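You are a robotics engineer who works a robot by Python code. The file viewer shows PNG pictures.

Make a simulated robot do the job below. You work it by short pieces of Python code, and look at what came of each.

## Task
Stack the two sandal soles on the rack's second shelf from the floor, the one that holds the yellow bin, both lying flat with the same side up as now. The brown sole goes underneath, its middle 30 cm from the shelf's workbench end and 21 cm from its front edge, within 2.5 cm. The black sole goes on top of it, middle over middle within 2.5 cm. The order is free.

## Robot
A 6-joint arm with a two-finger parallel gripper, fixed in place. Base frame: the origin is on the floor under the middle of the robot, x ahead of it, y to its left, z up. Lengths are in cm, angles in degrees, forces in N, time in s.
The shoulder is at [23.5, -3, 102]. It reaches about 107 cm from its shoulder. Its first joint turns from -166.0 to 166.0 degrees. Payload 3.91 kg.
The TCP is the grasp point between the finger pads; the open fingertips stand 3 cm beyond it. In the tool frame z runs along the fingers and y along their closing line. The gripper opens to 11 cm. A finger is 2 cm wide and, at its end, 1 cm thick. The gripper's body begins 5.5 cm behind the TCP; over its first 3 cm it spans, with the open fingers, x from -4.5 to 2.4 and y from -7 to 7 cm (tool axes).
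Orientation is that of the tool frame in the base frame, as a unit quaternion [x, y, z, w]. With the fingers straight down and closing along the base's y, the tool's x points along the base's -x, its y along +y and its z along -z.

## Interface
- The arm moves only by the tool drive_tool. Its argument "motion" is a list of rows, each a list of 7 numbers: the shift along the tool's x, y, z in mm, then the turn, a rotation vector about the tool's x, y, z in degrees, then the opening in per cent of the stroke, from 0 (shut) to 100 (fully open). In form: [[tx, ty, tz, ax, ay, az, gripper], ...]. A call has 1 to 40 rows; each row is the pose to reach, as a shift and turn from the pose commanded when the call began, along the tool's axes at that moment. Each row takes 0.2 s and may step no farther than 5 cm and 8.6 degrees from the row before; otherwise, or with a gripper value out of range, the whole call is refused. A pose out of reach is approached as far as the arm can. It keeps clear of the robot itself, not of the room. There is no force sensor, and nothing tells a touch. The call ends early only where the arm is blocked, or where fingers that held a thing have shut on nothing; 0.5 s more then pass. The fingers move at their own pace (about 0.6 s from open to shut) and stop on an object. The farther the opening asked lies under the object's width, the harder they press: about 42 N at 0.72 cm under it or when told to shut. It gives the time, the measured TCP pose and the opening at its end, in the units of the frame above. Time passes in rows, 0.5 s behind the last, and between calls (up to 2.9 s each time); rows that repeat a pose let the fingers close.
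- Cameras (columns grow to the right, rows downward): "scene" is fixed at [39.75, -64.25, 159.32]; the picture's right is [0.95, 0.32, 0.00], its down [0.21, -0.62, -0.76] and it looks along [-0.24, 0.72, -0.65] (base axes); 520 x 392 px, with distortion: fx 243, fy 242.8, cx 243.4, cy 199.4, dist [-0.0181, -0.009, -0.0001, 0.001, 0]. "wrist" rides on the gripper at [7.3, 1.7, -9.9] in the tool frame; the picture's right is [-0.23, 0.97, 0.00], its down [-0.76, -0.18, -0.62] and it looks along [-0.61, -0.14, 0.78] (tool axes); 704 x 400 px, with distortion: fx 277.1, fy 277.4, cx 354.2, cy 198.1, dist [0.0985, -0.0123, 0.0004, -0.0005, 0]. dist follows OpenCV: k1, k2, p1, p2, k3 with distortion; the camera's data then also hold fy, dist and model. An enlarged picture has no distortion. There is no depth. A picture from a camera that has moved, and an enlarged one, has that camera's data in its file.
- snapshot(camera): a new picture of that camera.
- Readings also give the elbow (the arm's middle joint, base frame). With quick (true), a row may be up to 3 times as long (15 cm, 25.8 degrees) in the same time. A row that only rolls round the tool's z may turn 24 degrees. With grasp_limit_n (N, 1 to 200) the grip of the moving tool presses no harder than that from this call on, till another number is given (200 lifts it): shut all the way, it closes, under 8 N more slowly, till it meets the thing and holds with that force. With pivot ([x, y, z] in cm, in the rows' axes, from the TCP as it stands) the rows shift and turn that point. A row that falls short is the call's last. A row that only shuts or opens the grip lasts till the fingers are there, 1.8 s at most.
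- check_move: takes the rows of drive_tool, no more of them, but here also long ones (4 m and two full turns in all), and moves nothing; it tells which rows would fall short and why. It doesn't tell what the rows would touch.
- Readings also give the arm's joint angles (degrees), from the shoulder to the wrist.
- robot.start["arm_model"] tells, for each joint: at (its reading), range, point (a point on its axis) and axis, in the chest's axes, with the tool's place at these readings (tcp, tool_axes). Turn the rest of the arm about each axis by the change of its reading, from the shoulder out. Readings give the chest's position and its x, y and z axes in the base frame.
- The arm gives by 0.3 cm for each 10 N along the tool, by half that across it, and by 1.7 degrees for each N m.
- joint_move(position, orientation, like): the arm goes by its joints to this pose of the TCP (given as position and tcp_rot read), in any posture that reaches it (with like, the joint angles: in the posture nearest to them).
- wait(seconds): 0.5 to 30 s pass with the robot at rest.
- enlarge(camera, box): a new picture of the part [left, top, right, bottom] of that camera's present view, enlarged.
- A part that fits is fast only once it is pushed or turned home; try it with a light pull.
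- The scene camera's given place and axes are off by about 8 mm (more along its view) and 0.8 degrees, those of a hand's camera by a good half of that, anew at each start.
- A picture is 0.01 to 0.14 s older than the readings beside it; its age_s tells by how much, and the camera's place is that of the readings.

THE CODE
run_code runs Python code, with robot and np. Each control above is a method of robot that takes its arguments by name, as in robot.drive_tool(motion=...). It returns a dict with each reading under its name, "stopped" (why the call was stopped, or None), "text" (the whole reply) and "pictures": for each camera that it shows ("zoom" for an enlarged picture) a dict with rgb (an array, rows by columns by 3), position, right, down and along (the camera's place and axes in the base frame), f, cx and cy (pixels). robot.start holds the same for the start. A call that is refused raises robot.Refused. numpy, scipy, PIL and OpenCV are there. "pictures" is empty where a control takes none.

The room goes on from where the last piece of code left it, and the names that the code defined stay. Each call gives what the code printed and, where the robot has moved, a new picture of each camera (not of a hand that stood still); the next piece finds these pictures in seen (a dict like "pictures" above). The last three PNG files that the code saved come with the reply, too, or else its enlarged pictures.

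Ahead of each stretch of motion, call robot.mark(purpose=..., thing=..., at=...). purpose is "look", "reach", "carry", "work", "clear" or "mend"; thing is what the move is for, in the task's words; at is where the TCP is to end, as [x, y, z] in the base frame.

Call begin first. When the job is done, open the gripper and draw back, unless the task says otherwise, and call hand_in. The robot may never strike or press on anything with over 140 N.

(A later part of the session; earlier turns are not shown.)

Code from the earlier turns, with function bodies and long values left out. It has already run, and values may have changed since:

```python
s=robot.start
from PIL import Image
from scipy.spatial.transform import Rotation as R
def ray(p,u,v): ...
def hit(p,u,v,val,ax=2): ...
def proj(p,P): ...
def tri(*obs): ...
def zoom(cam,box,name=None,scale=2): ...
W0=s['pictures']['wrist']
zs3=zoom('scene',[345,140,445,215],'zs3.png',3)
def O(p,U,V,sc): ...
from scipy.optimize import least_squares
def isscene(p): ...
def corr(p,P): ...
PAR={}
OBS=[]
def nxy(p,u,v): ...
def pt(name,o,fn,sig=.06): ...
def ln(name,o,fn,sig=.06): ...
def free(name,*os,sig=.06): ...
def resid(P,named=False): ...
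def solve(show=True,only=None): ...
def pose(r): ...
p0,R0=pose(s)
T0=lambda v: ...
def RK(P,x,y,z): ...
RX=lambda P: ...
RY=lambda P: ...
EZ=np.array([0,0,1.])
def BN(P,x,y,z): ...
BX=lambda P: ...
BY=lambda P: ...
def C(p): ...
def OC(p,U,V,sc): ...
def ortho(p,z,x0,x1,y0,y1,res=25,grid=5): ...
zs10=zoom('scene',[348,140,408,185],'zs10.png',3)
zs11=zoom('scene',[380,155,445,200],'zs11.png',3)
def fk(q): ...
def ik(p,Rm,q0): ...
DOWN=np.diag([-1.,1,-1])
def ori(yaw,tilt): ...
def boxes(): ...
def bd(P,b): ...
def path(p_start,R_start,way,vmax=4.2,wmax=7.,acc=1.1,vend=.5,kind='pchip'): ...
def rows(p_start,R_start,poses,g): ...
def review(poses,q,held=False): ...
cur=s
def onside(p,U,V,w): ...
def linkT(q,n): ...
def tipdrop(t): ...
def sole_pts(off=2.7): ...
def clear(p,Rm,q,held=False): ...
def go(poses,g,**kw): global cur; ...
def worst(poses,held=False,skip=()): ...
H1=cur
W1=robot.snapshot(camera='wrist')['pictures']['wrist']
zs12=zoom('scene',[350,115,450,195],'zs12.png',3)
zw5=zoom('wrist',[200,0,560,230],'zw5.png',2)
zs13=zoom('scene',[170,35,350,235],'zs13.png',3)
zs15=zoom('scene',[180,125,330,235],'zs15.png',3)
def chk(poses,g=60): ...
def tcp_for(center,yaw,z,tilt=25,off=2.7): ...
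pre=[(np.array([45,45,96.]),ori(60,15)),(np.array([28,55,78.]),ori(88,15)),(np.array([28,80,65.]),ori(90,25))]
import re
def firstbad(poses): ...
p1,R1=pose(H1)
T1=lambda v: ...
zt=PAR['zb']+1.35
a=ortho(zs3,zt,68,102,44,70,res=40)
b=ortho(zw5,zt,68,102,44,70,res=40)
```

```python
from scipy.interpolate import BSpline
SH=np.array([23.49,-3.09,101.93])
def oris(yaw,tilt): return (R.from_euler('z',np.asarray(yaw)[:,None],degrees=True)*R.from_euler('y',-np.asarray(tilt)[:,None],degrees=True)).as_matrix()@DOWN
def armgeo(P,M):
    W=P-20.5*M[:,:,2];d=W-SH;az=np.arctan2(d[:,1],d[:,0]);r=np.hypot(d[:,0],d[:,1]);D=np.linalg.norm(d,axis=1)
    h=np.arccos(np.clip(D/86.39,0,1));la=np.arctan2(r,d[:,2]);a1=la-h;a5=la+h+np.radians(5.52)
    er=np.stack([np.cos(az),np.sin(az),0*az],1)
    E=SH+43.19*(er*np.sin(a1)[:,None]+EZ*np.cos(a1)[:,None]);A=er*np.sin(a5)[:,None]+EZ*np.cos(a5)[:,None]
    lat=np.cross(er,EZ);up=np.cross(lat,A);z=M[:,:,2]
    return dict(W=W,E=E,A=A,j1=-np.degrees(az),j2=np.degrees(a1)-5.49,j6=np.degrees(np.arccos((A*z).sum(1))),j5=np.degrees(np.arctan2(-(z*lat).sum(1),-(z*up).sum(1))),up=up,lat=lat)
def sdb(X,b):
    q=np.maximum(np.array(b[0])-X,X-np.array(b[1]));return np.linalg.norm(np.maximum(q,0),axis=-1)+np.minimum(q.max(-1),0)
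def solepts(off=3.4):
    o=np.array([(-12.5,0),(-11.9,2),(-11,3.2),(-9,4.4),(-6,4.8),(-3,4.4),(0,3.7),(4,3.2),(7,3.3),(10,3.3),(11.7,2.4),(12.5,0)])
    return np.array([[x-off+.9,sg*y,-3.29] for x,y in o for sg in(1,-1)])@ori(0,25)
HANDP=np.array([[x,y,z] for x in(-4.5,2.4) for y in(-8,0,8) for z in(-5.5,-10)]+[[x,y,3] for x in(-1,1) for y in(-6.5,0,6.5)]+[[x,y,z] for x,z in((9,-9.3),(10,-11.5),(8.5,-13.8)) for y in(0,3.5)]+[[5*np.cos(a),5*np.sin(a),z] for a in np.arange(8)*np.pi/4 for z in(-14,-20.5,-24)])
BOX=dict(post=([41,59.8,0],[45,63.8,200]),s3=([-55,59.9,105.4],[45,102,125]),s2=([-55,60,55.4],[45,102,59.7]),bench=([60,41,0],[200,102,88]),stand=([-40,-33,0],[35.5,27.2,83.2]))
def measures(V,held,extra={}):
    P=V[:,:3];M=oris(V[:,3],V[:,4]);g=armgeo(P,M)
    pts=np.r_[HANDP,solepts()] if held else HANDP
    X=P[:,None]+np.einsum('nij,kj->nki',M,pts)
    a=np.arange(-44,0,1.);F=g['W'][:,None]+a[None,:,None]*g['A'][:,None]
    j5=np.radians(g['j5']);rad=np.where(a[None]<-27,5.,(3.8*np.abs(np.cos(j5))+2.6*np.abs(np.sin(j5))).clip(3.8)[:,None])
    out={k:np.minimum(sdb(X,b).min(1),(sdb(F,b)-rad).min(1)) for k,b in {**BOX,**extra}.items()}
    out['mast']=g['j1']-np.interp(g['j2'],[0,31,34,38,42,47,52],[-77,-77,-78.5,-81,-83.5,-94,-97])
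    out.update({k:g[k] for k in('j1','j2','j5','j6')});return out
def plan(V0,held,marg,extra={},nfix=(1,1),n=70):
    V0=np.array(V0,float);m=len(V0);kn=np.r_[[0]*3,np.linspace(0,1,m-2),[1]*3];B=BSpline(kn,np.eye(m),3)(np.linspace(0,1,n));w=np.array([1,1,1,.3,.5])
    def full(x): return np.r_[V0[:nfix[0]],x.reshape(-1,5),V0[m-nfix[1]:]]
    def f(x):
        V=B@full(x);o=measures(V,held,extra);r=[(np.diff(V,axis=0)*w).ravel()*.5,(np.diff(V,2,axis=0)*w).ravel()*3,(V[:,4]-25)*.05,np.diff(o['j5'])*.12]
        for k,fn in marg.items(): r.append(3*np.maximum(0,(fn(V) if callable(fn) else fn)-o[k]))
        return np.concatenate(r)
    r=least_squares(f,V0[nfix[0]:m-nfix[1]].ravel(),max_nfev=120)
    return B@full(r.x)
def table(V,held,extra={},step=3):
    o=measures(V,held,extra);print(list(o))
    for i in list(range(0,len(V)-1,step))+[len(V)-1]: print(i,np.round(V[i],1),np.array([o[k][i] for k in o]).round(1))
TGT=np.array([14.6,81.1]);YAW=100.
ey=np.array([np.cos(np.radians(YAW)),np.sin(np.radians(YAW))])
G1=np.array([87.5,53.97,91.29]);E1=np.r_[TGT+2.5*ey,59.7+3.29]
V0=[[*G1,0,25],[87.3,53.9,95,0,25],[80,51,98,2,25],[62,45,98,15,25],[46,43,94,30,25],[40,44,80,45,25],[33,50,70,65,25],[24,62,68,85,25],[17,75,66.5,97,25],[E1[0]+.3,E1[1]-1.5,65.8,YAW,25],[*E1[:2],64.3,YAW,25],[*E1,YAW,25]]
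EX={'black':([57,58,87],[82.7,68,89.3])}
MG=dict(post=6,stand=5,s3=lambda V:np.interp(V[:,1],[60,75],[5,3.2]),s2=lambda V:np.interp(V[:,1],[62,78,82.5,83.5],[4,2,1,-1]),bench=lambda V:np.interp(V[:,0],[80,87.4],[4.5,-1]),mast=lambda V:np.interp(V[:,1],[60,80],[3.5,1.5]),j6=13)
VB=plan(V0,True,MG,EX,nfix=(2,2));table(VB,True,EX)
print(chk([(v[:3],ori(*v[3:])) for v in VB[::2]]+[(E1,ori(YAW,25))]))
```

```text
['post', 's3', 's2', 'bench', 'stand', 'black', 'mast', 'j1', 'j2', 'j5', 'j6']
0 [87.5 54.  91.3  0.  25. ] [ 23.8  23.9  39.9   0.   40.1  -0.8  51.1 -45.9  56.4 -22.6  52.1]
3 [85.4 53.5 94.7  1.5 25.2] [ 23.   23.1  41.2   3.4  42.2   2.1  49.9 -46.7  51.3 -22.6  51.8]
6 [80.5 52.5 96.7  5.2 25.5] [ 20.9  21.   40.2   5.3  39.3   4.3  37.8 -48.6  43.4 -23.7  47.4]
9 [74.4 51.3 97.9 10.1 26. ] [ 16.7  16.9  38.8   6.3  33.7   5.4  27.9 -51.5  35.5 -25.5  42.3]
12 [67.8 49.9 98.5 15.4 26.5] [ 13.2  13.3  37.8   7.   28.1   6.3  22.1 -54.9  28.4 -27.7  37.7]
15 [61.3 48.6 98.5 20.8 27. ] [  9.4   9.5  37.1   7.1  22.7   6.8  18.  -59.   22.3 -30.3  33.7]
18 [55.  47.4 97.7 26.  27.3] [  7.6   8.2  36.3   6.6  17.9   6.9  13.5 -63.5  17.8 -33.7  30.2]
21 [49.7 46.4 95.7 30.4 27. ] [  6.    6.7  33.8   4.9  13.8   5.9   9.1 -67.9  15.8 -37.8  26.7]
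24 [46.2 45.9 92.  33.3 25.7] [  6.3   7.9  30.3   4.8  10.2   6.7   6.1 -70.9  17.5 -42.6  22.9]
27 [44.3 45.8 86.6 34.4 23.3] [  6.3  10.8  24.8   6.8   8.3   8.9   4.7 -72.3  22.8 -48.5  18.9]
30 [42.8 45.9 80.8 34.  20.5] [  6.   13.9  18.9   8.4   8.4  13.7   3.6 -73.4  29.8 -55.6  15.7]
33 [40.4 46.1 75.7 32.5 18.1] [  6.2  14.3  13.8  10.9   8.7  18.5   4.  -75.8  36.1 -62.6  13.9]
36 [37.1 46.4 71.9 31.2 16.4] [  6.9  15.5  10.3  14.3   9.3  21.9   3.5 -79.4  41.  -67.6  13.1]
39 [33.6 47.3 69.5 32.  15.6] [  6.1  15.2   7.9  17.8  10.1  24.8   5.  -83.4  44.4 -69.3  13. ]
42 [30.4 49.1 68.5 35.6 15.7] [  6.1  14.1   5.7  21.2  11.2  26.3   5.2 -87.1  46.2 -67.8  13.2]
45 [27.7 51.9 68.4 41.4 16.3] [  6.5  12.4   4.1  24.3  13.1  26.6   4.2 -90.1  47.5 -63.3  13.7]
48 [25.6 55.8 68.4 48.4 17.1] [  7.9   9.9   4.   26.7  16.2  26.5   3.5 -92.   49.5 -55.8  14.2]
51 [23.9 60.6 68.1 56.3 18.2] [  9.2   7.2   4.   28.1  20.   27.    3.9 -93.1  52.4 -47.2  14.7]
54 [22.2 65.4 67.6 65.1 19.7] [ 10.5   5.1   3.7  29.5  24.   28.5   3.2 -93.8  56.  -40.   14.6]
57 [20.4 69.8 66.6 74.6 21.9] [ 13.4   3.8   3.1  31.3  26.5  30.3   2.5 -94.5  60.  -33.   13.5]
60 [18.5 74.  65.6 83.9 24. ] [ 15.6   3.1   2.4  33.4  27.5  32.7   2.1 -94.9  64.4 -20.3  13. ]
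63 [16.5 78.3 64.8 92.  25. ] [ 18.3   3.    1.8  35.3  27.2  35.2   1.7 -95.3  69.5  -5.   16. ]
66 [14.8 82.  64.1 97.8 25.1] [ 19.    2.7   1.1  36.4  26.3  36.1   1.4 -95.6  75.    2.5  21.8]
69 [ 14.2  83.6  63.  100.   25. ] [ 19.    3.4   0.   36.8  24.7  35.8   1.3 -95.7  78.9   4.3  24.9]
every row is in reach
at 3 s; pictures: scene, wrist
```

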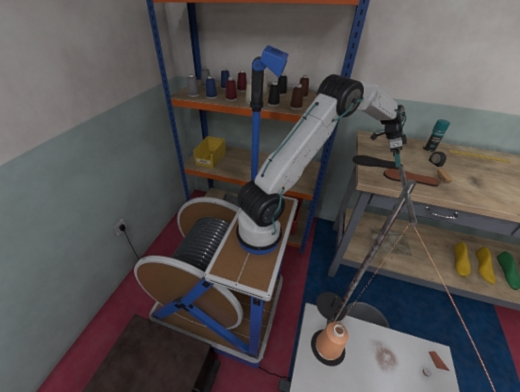

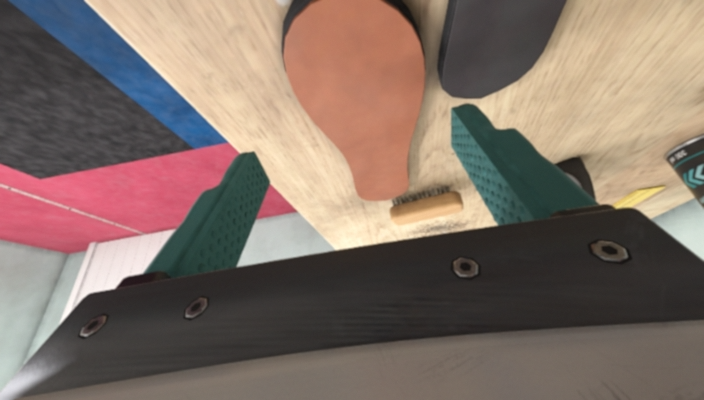

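```python
pl=path(*pose(cur),[([84.3,53.93,95.8],ori(0,25)),(G1,ori(0,25))],vmax=3.5,vend=.4)
robot.mark(purpose='reach',thing='brown sole',at=list(map(float,G1)))
go(pl+[pl[-1]],[85]*len(pl)+[0])
GB=cur
W2=robot.snapshot(camera='wrist')['pictures']['wrist']
Image.fromarray(W2['rgb']).resize((1408,800),Image.BICUBIC).save('w2.png')
zs16=zoom('scene',[370,140,455,205],'zs16.png',3)
```

```text
time_s: 6.5
position: [87.57, 54.32, 91.43]
tcp_rot: [0.001, 0.976, 0.002, 0.218]
width: 6.44
joint angles: [-45.9, 56.3, 0.0, 55.9, -22.8, 51.8, 57.7]
elbow: [50.27, 24.29, 122.52]
joints allow a turn about the tool's z of: [110.0, -230.0]
chest position: [23.5, -0.08, 101.92]
chest axes: [[1.0, 0.0, -0.0001], [0.0, 1.0, -0.0001], [0.0001, 0.0001, 1.0]]
err [0.07 0.35 0.14] [ 0.25 -0.18 -0.06] stopped None
at 7 s; pictures: scene, wrist, w2.png, zs16.png
```

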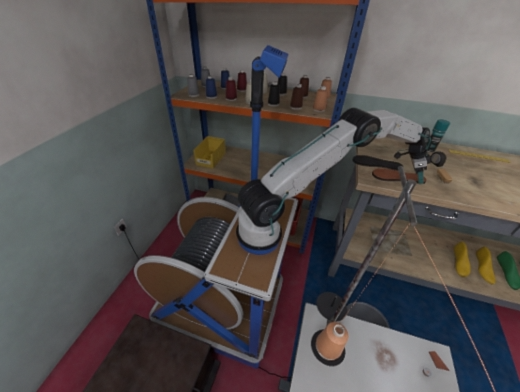

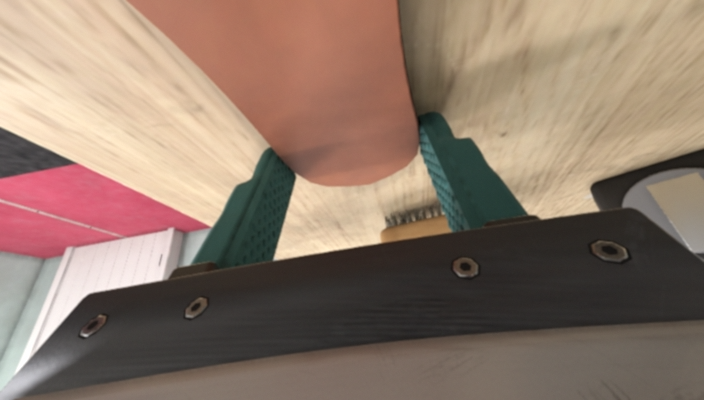

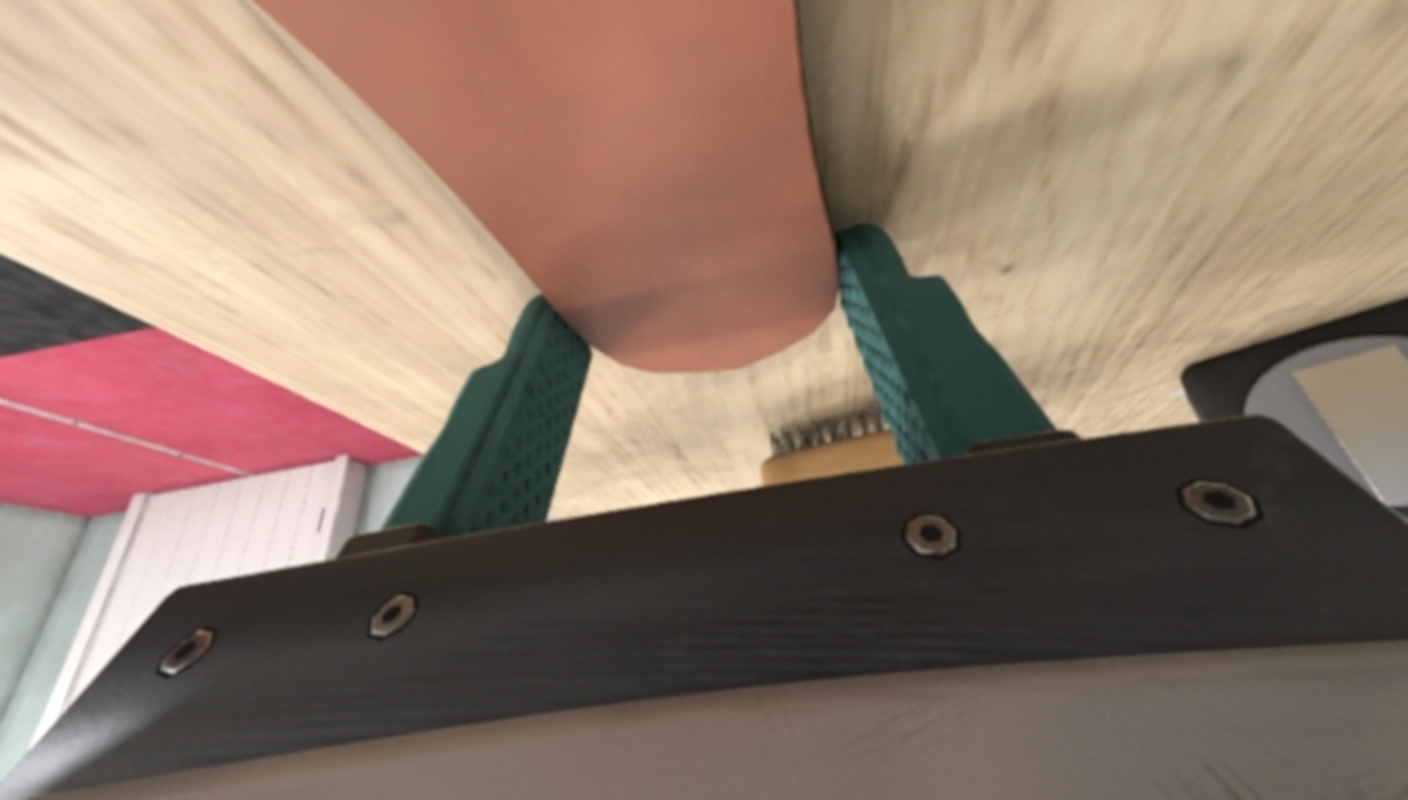

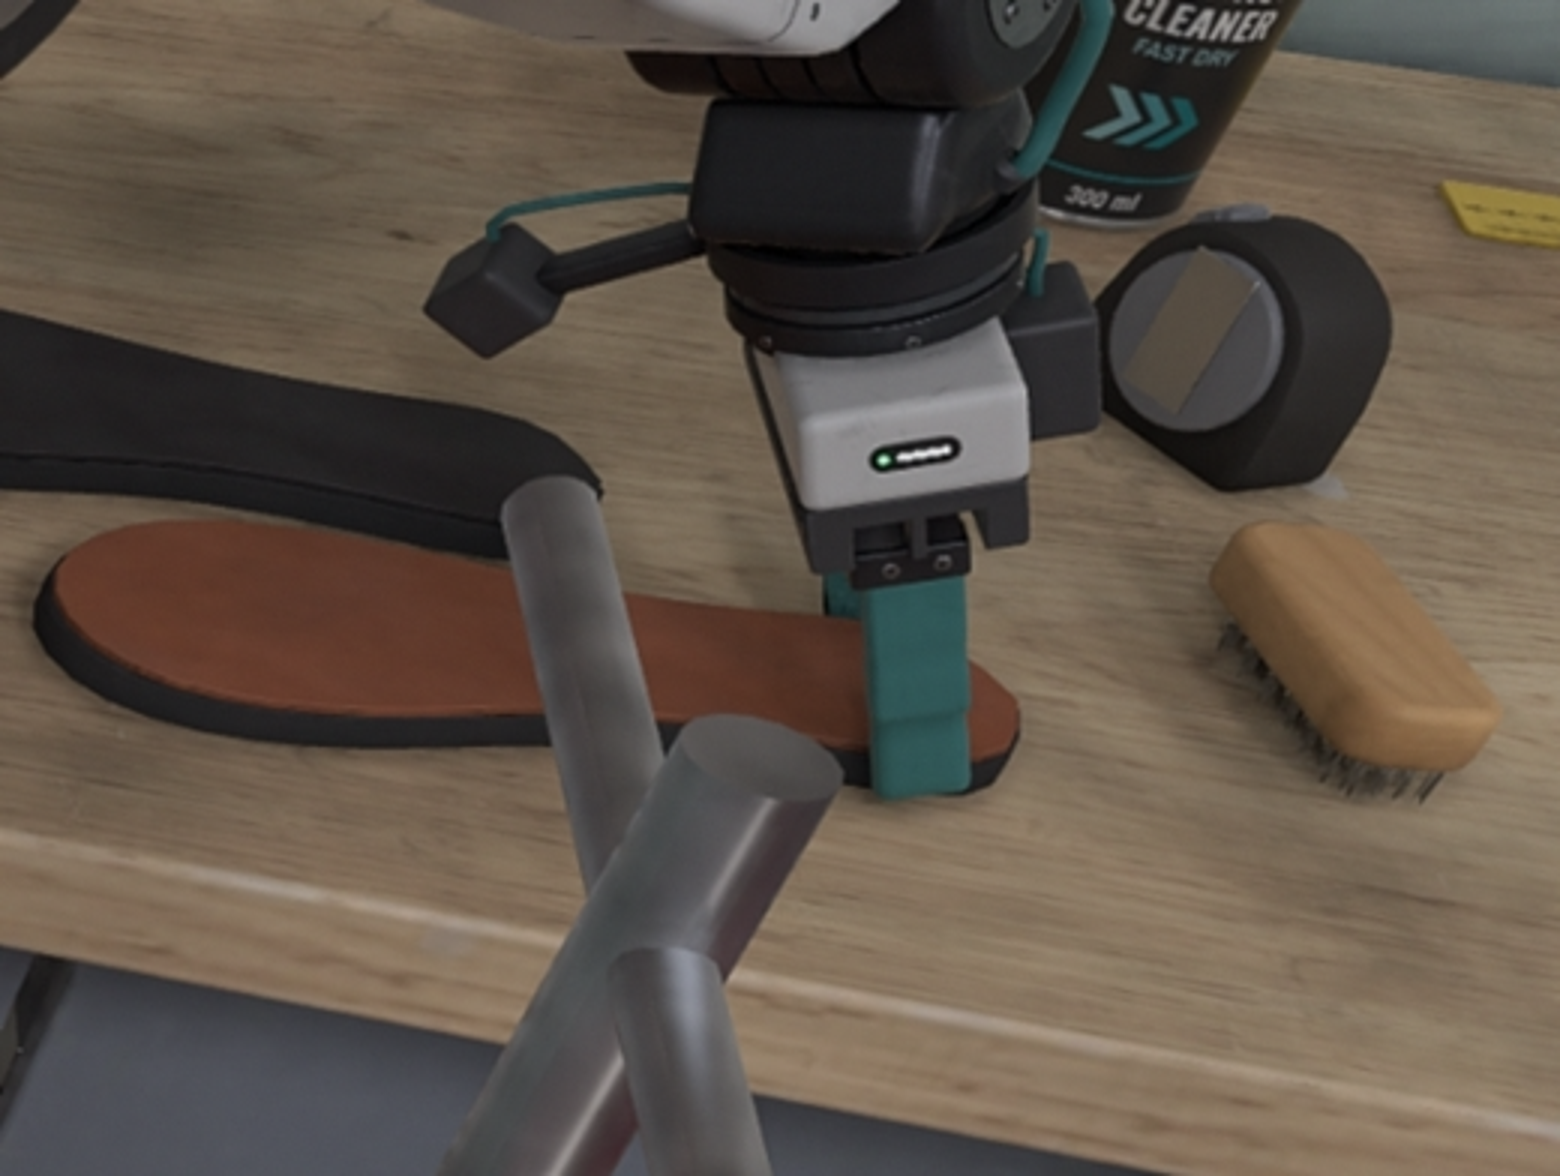

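```python
zs17=zoom('scene',[345,140,445,215],'zs17.png',3)
Image.fromarray(ortho(zs17,89.15,54,100,42,72,res=30)).save('o1.png')
W2=robot.snapshot(camera='wrist');print(W2['text']);W2=W2['pictures']['wrist']
Image.fromarray(ortho(W2,89.25,75,100,44,66,res=45)).save('o2.png')
print('knot',tri(OC(zs11,995,471,3),OC(zw5,968,523,2),OC(W2,1007,268,2)),hit(*OC(W2,1007,268,2),88))
print('tape',tri(OC(zs11,1155,188,3),OC(zw5,1384,537,2),OC(W2,1184,368,2)))
print(fk(np.array(cur['joint angles']))[0],fk(np.array(H1['joint angles']))[0],H1['position'])
```

```text
taken
knot (array([91.51, 62.01, 87.98]), [0.05148158249654694, 0.11929818571869795, 0.07488080381683213]) [91.39 61.91 88.  ]
tape (array([95.08, 71.  , 90.1 ]), [0.4824482511608624, 3.4070906756457977, 3.590867661439475])
[87.53 54.01 91.41] [74.07 53.2  99.36] [74.03, 53.25, 99.44]
at 7 s; pictures: zs17.png, o1.png, o2.png
```

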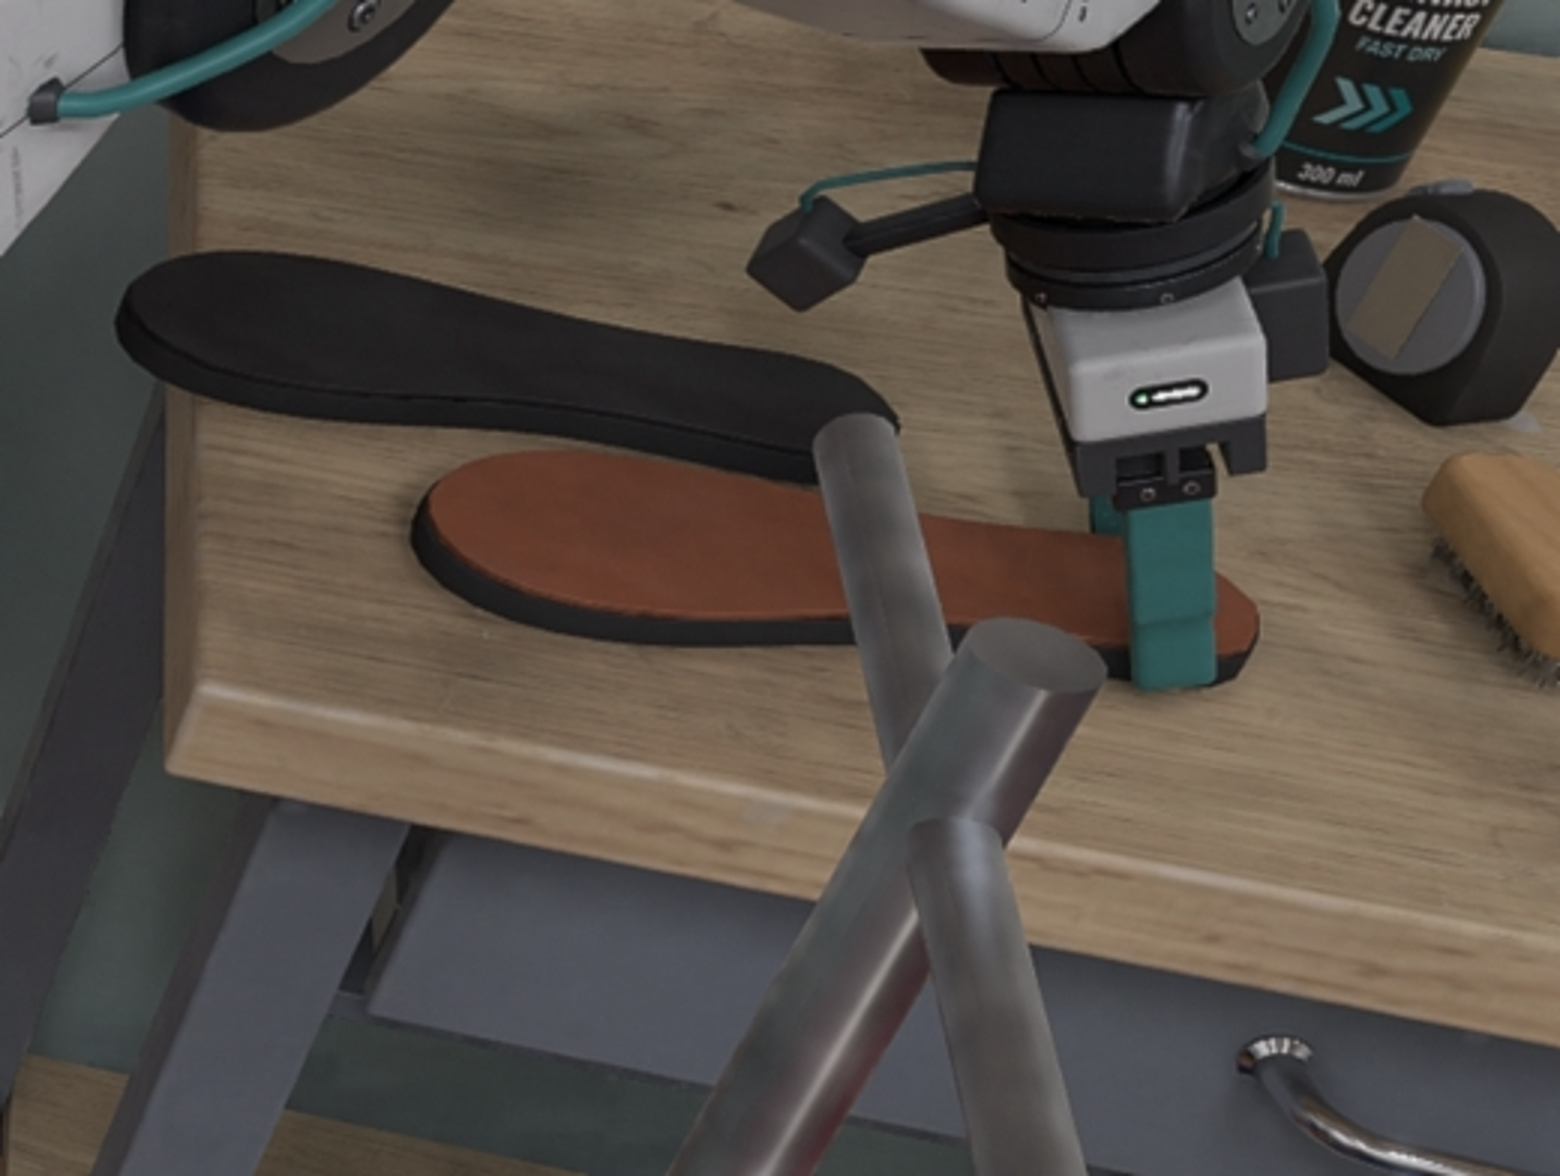

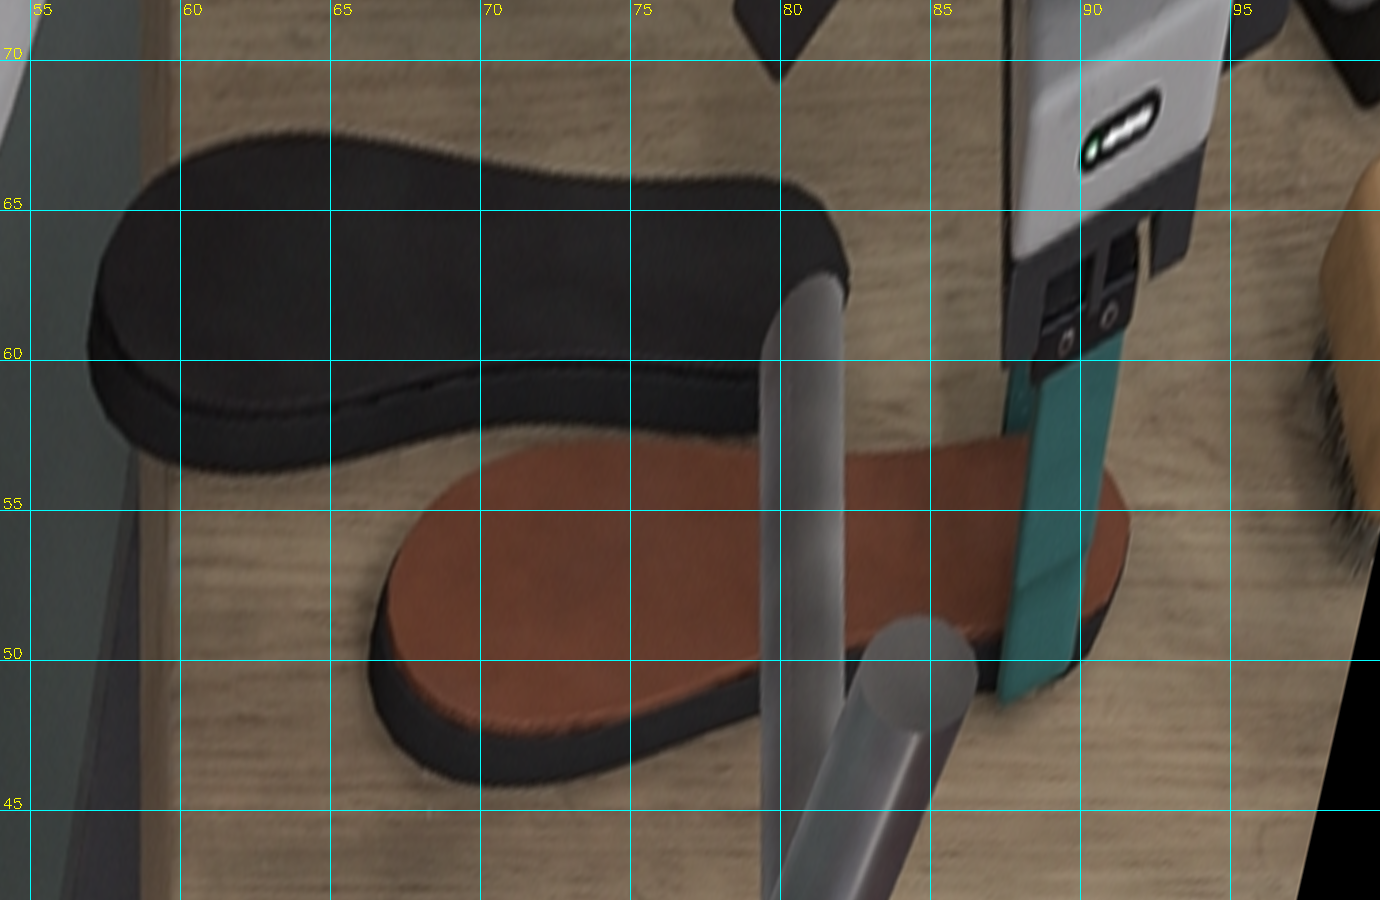

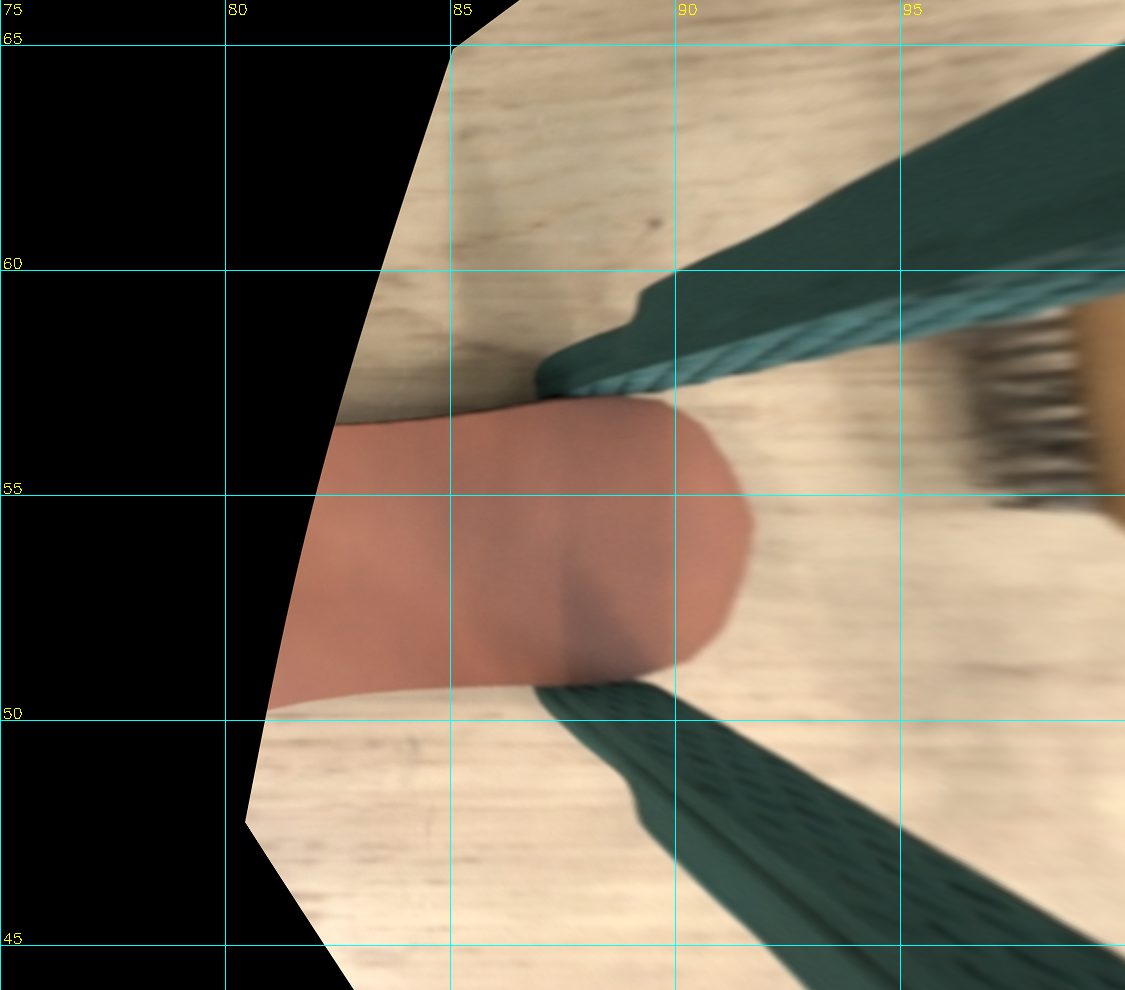

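```python
Mc=R0.T@np.stack([W0['right'],W0['down'],W0['along']],1);tc=R0.T@(W0['position']-p0)
print(Mc.T,tc)
def campose(W):
    M=R.from_matrix(np.stack([W['right'],W['down'],W['along']],1)@Mc.T).as_matrix();return W['position']-M@tc,M
def ypr(M): 
    e=R.from_matrix(M@DOWN.T).as_euler('ZXY',degrees=True);return np.array([e[0],-e[2],e[1]])
for r,W in((s,W0),(H1,W1),(GB,W2),(GB,GB['pictures'].get('wrist',W2))):
    a,A=pose(r);b,Bm,_=fk(np.array(r['joint angles']));c,Cm=campose(W)
    print('read',a,ypr(A),'fk',b,ypr(Bm),'cam',c,ypr(Cm))
```

```text
[[-0.23  0.97 -0.  ]
 [-0.76 -0.18 -0.62]
 [-0.61 -0.14  0.78]] [ 7.45  1.65 -9.73]
read [ 31.16  40.56 107.71] [-0.57 -0.    0.11] fk [ 31.18  40.49 107.68] [-0.6   0.04  0.2 ] cam [ 31.16  40.56 107.71] [-0.57 -0.    0.11]
read [74.03 53.25 99.44] [-0.14 24.82 -0.09] fk [74.07 53.2  99.36] [ 0.01 24.87  0.04] cam [74.15 53.32 99.62] [ 0.15 24.77 -0.07]
read [87.57 54.32 91.43] [-0.06 25.18  0.25] fk [87.53 54.01 91.41] [-0.06 25.26  0.2 ] cam [87.52 54.04 91.5 ] [ 0.05 25.18  0.08]
read [87.57 54.32 91.43] [-0.06 25.18  0.25] fk [87.53 54.01 91.41] [-0.06 25.26  0.2 ] cam [87.52 54.04 91.5 ] [ 0.05 25.18  0.08]
at 7 s; pictures: none, as the robot has not moved
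```

```python
tc=np.array([7.3,1.7,-9.9])
Mc=R.from_matrix([A.T@np.stack([W['right'],W['down'],W['along']],1) for r,W in((s,W0),(H1,W1),(GB,W2)) for A in(pose(r)[1],fk(np.array(r['joint angles']))[1])]).mean().as_matrix()
p0,R0=campose(W0);p1,R1=campose(W1);p2,R2=campose(W2);T2=lambda v:p2+R2@np.array(v,float)
print(p0,p1,p2,ypr(R2))
pt('tip1',O(zs12,699,778,3),lambda P:T1([1,-5.6,P['fz']]),.08)
pt('tip2',O(zs16,925,797,3),lambda P:T2([0,-4.15,P['fz']]),.08)
free('_kb',O(zs11,995,471,3),O(zw5,968,523,2),O(W2,1007,268,2),sig=.12)
PAR.pop('_kbz');OBS[-3:]=[o[:4]+((lambda P:np.array([P['_kbx'],P['_kby'],P['zb']])),np.radians(sg)) for o,sg in zip(OBS[-3:],(.04,.15,.25))]
free('_bh',O(zs10,1433,693,3),O(zw5,1062,332,2),sig=.12)
free('_rh',O(zs11,1422,695,3),O(zw5,735,687,2),sig=.12)
for o in(O(W1,171,2,2),O(W1,472,304,2),O(W1,672,496,2)): ln('bfrontw',o,lambda P:(BN(P,0,0,P['zb']),BX(P)),.3)
solve()
print('tip above bench',T2([1,0,3])[2]-PAR['zb'])
Image.fromarray(ortho(zs17,PAR['zb']+1.3,54,100,42,72,res=30)).save('o1.png')
```

```text
[ 31.02  40.49 107.54] [74.09 53.25 99.41] [87.46 53.98 91.29] [-0.06 25.22  0.16]
srx=-0.79±0.10, stx=-0.77±0.16, sry=-0.93±0.11, sty=0.21±0.25, srz=-0.60±0.08, stz=-0.62±0.27, wrx=-0.06±0.06, wtx=-0.00±0.03, wry=0.43±0.10, wty=0.26±0.05, wrz=0.03±0.09, wtz=1.00±0.07, fw=0.96±0.02, fz=2.97±0.07, br=8.53±0.05, bz=86.97±0.24, ba=2.26±0.30, rx=44.88±0.10, ry=59.89±0.11, ra=0.26±0.13, rw=99.74±0.35, pw=3.81±0.07, z2=59.52±0.23, z3=109.50±0.13, z4=159.46±0.18, bh=4.10±0.09, rd=41.38±0.40, bo=0.34±0.12, eo=0.32±0.13, bx=60.06±0.14, by=41.00±0.08, bang=0.19±0.20, zb=87.83±0.10, bt=3.76±0.14, bd=61.03±0.74
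rms 0.6139111899224324 [('s2bot', np.float64(2.1))]
tip above bench 0.3192000849805794
at 7 s; pictures: o1.png
```

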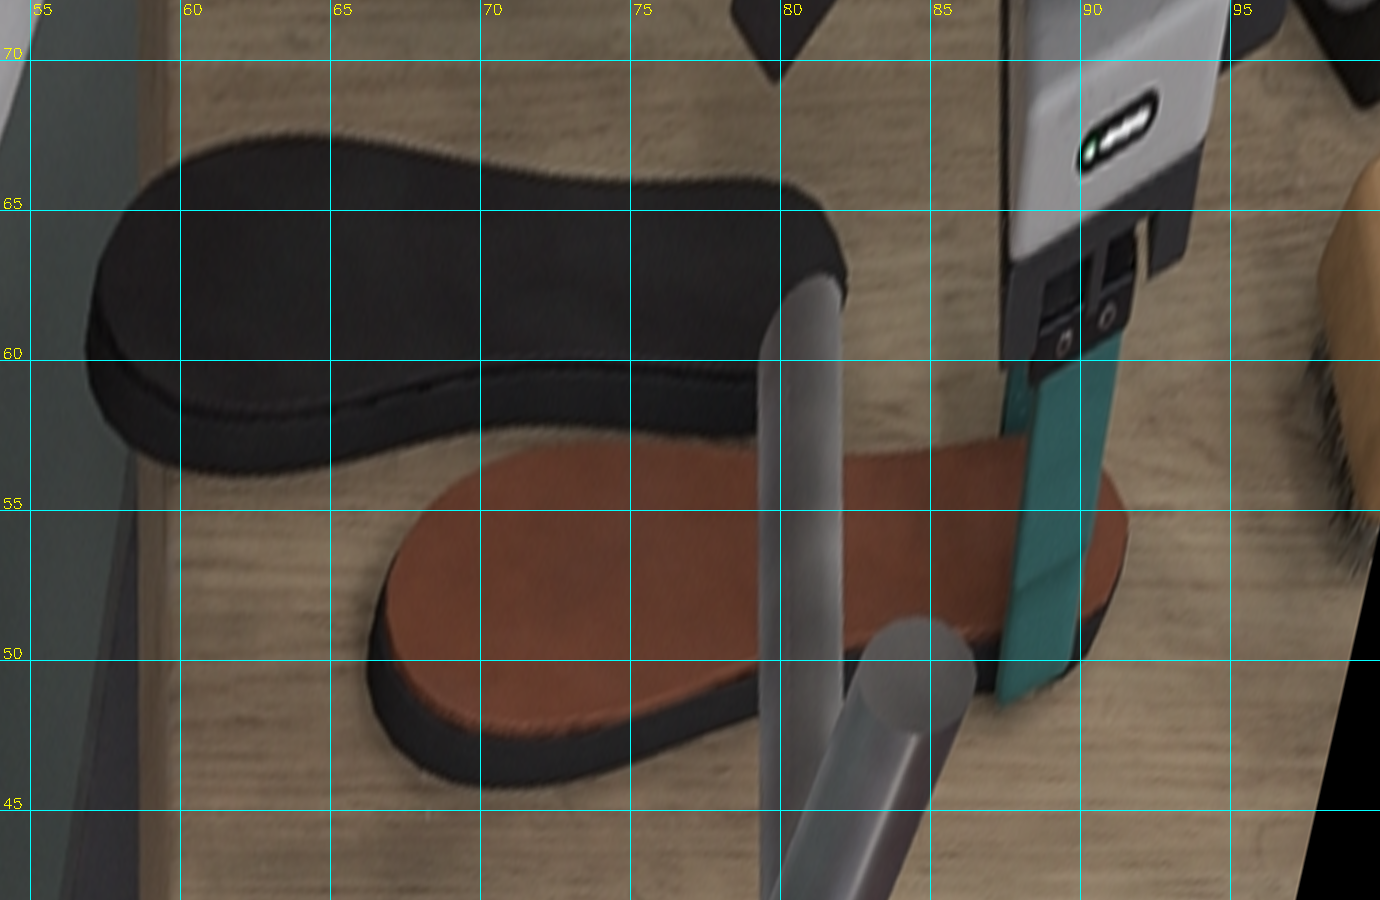

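```python
def now():
    W=robot.snapshot(camera='wrist')['pictures']['wrist'];p,M=campose(W)
    M=R.from_matrix([M,M,fk(np.array(cur['joint angles']))[1]]).mean().as_matrix()
    return p,M,W
def go(poses,g,**kw):
    global cur,WL
    p,M,_=now()
    r=robot.drive_tool(motion=rows(p,M,poses,g),**kw);cur=r
    p,M,WL=now();print('t',r['time_s'],'width',r['width'],'q',r['joint angles'],'stopped',r['stopped'])
    if r['stopped']: print(r['text'])
    print('at',p,ypr(M),'err',p-poses[-1][0],np.degrees(R.from_matrix(M@poses[-1][1].T).as_rotvec()))
    return r
def chk(poses,g=60):
    p,M,_=now();return robot.check_move(motion=rows(p,M,poses,g))['text']
def savew(W,n): Image.fromarray(W['rgb']).resize((1408,800),Image.BICUBIC).save(n)
G1=np.array([81.2,53.35,91.14])
p,M,_=now()
pl=[(p,M)]+path(p,M,[([84.4,53.65,91.5],ori(2,25)),(G1,ori(4,25))],vmax=2.5,vend=.4)
robot.mark(purpose='mend',thing='brown sole',at=list(map(float,G1)))
go(pl,84)
W3=WL
zs18=zoom('scene',[345,140,445,215])
Image.fromarray(ortho(zs18,PAR['zb']+1.3,54,100,42,72,res=30)).save('o1.png')
Image.fromarray(ortho(W3,PAR['zb']+1.3,72,97,44,66,res=45)).save('o2.png')
```

```text
t 8.6 width 9.28 q [-48.8, 48.4, 0.0, 71.1, -25.0, 44.8, 60.2] stopped None
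at [81.08 53.42 91.11] [ 4.13 25.06  0.07] err [-0.12  0.07 -0.03] [ 0.07 -0.05  0.13]
at 9 s; pictures: scene, wrist, o1.png, o2.png
```

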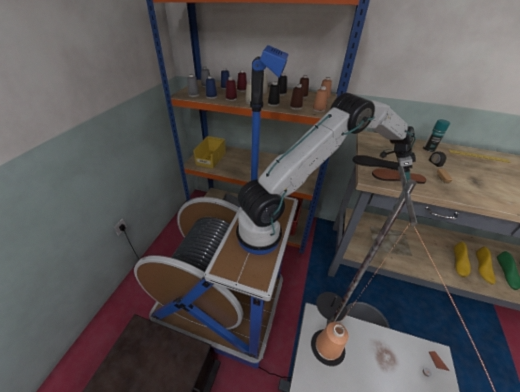

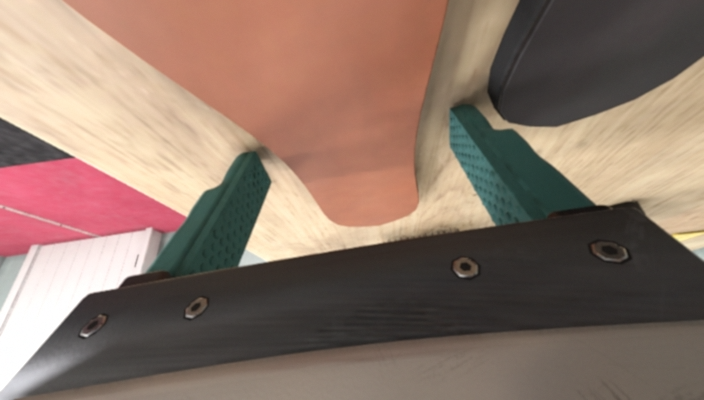

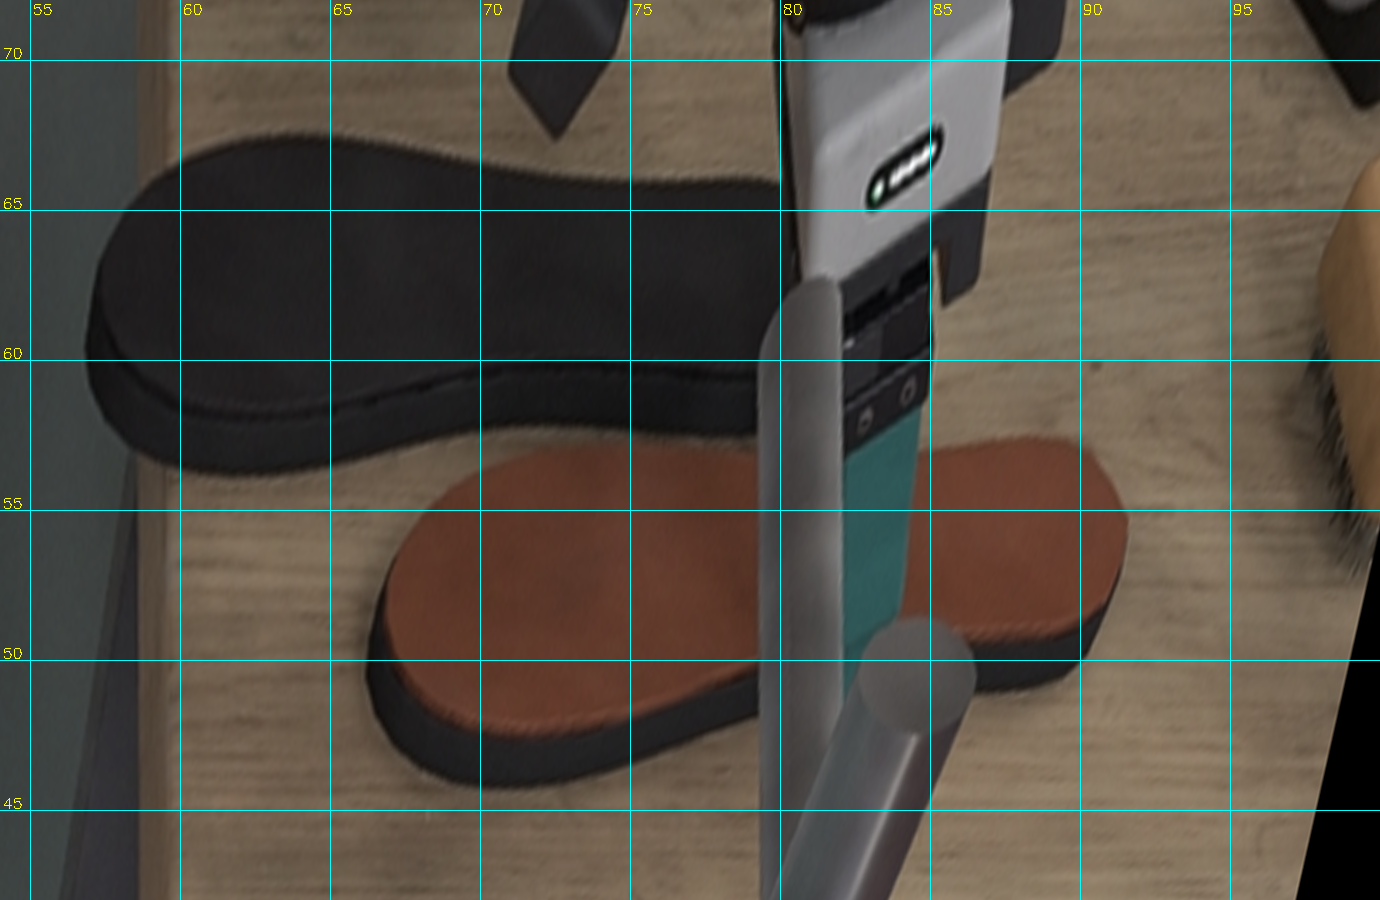

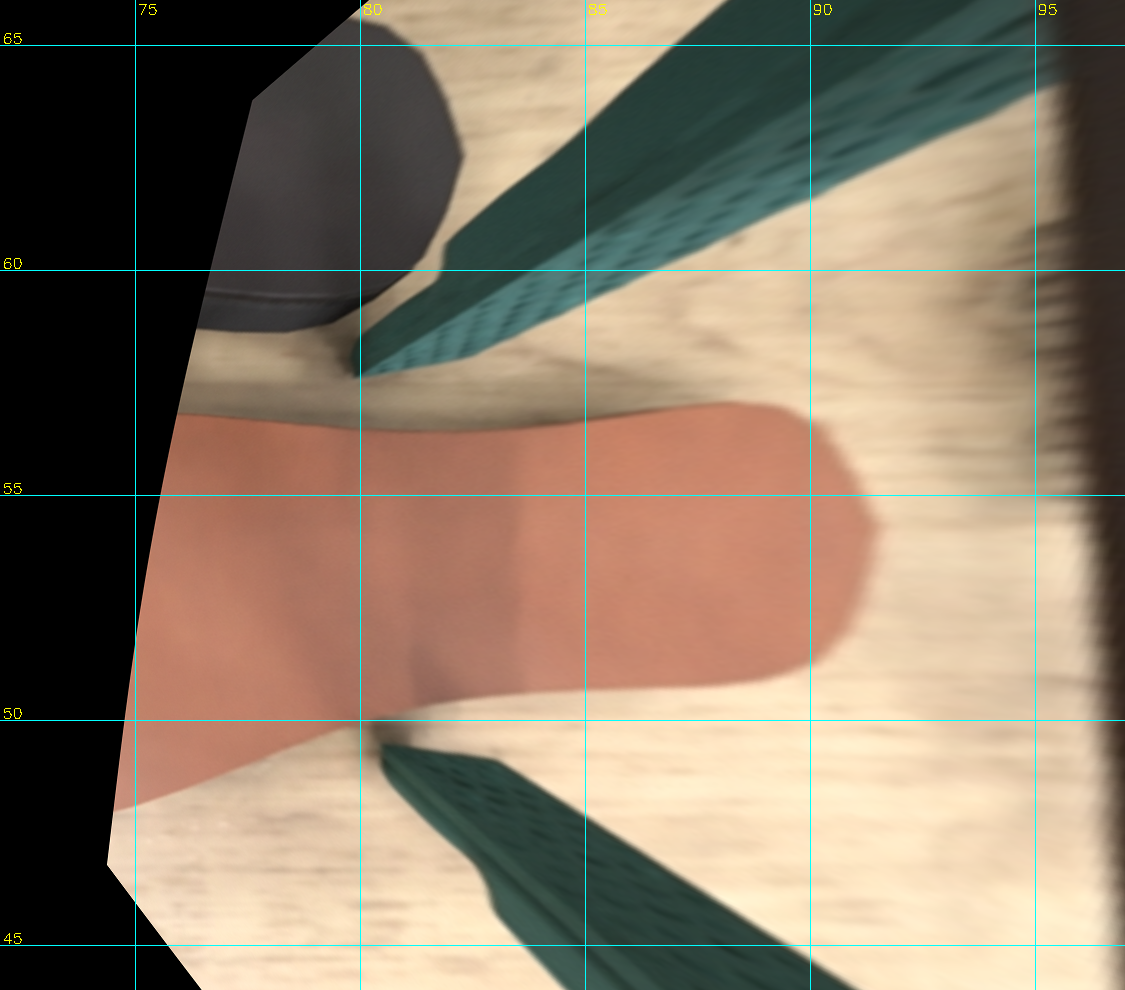

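```python
cur=robot.drive_tool(motion=[[0,0,0,0,0,0,0]],grasp_limit_n=35);print(cur['text'])
pg,Mg,W4=now();print(pg,ypr(Mg))
zs19=zoom('scene',[345,140,445,215])
Image.fromarray(ortho(zs19,PAR['zb']+1.3,54,100,42,72,res=30)).save('o1.png')
Image.fromarray(ortho(W4,PAR['zb']+1.2,72,97,44,66,res=45)).save('o2.png')
```

```text
time_s: 10.1
position: [81.06, 53.58, 91.29]
tcp_rot: [-0.035, 0.976, 0.008, 0.217]
width: 6.5
joint angles: [-48.8, 48.4, 0.0, 71.3, -25.0, 44.8, 60.2]
elbow: [46.66, 23.49, 127.51]
joints allow a turn about the tool's z of: [110.0, -230.0]
chest position: [23.5, -0.08, 101.92]
chest axes: [[1.0, 0.0, -0.0001], [0.0, 1.0, -0.0001], [0.0001, 0.0001, 1.0]]
[81.04 53.37 91.13] [ 4.12 24.99  0.01]
at 10 s; pictures: scene, wrist, o1.png, o2.png
```

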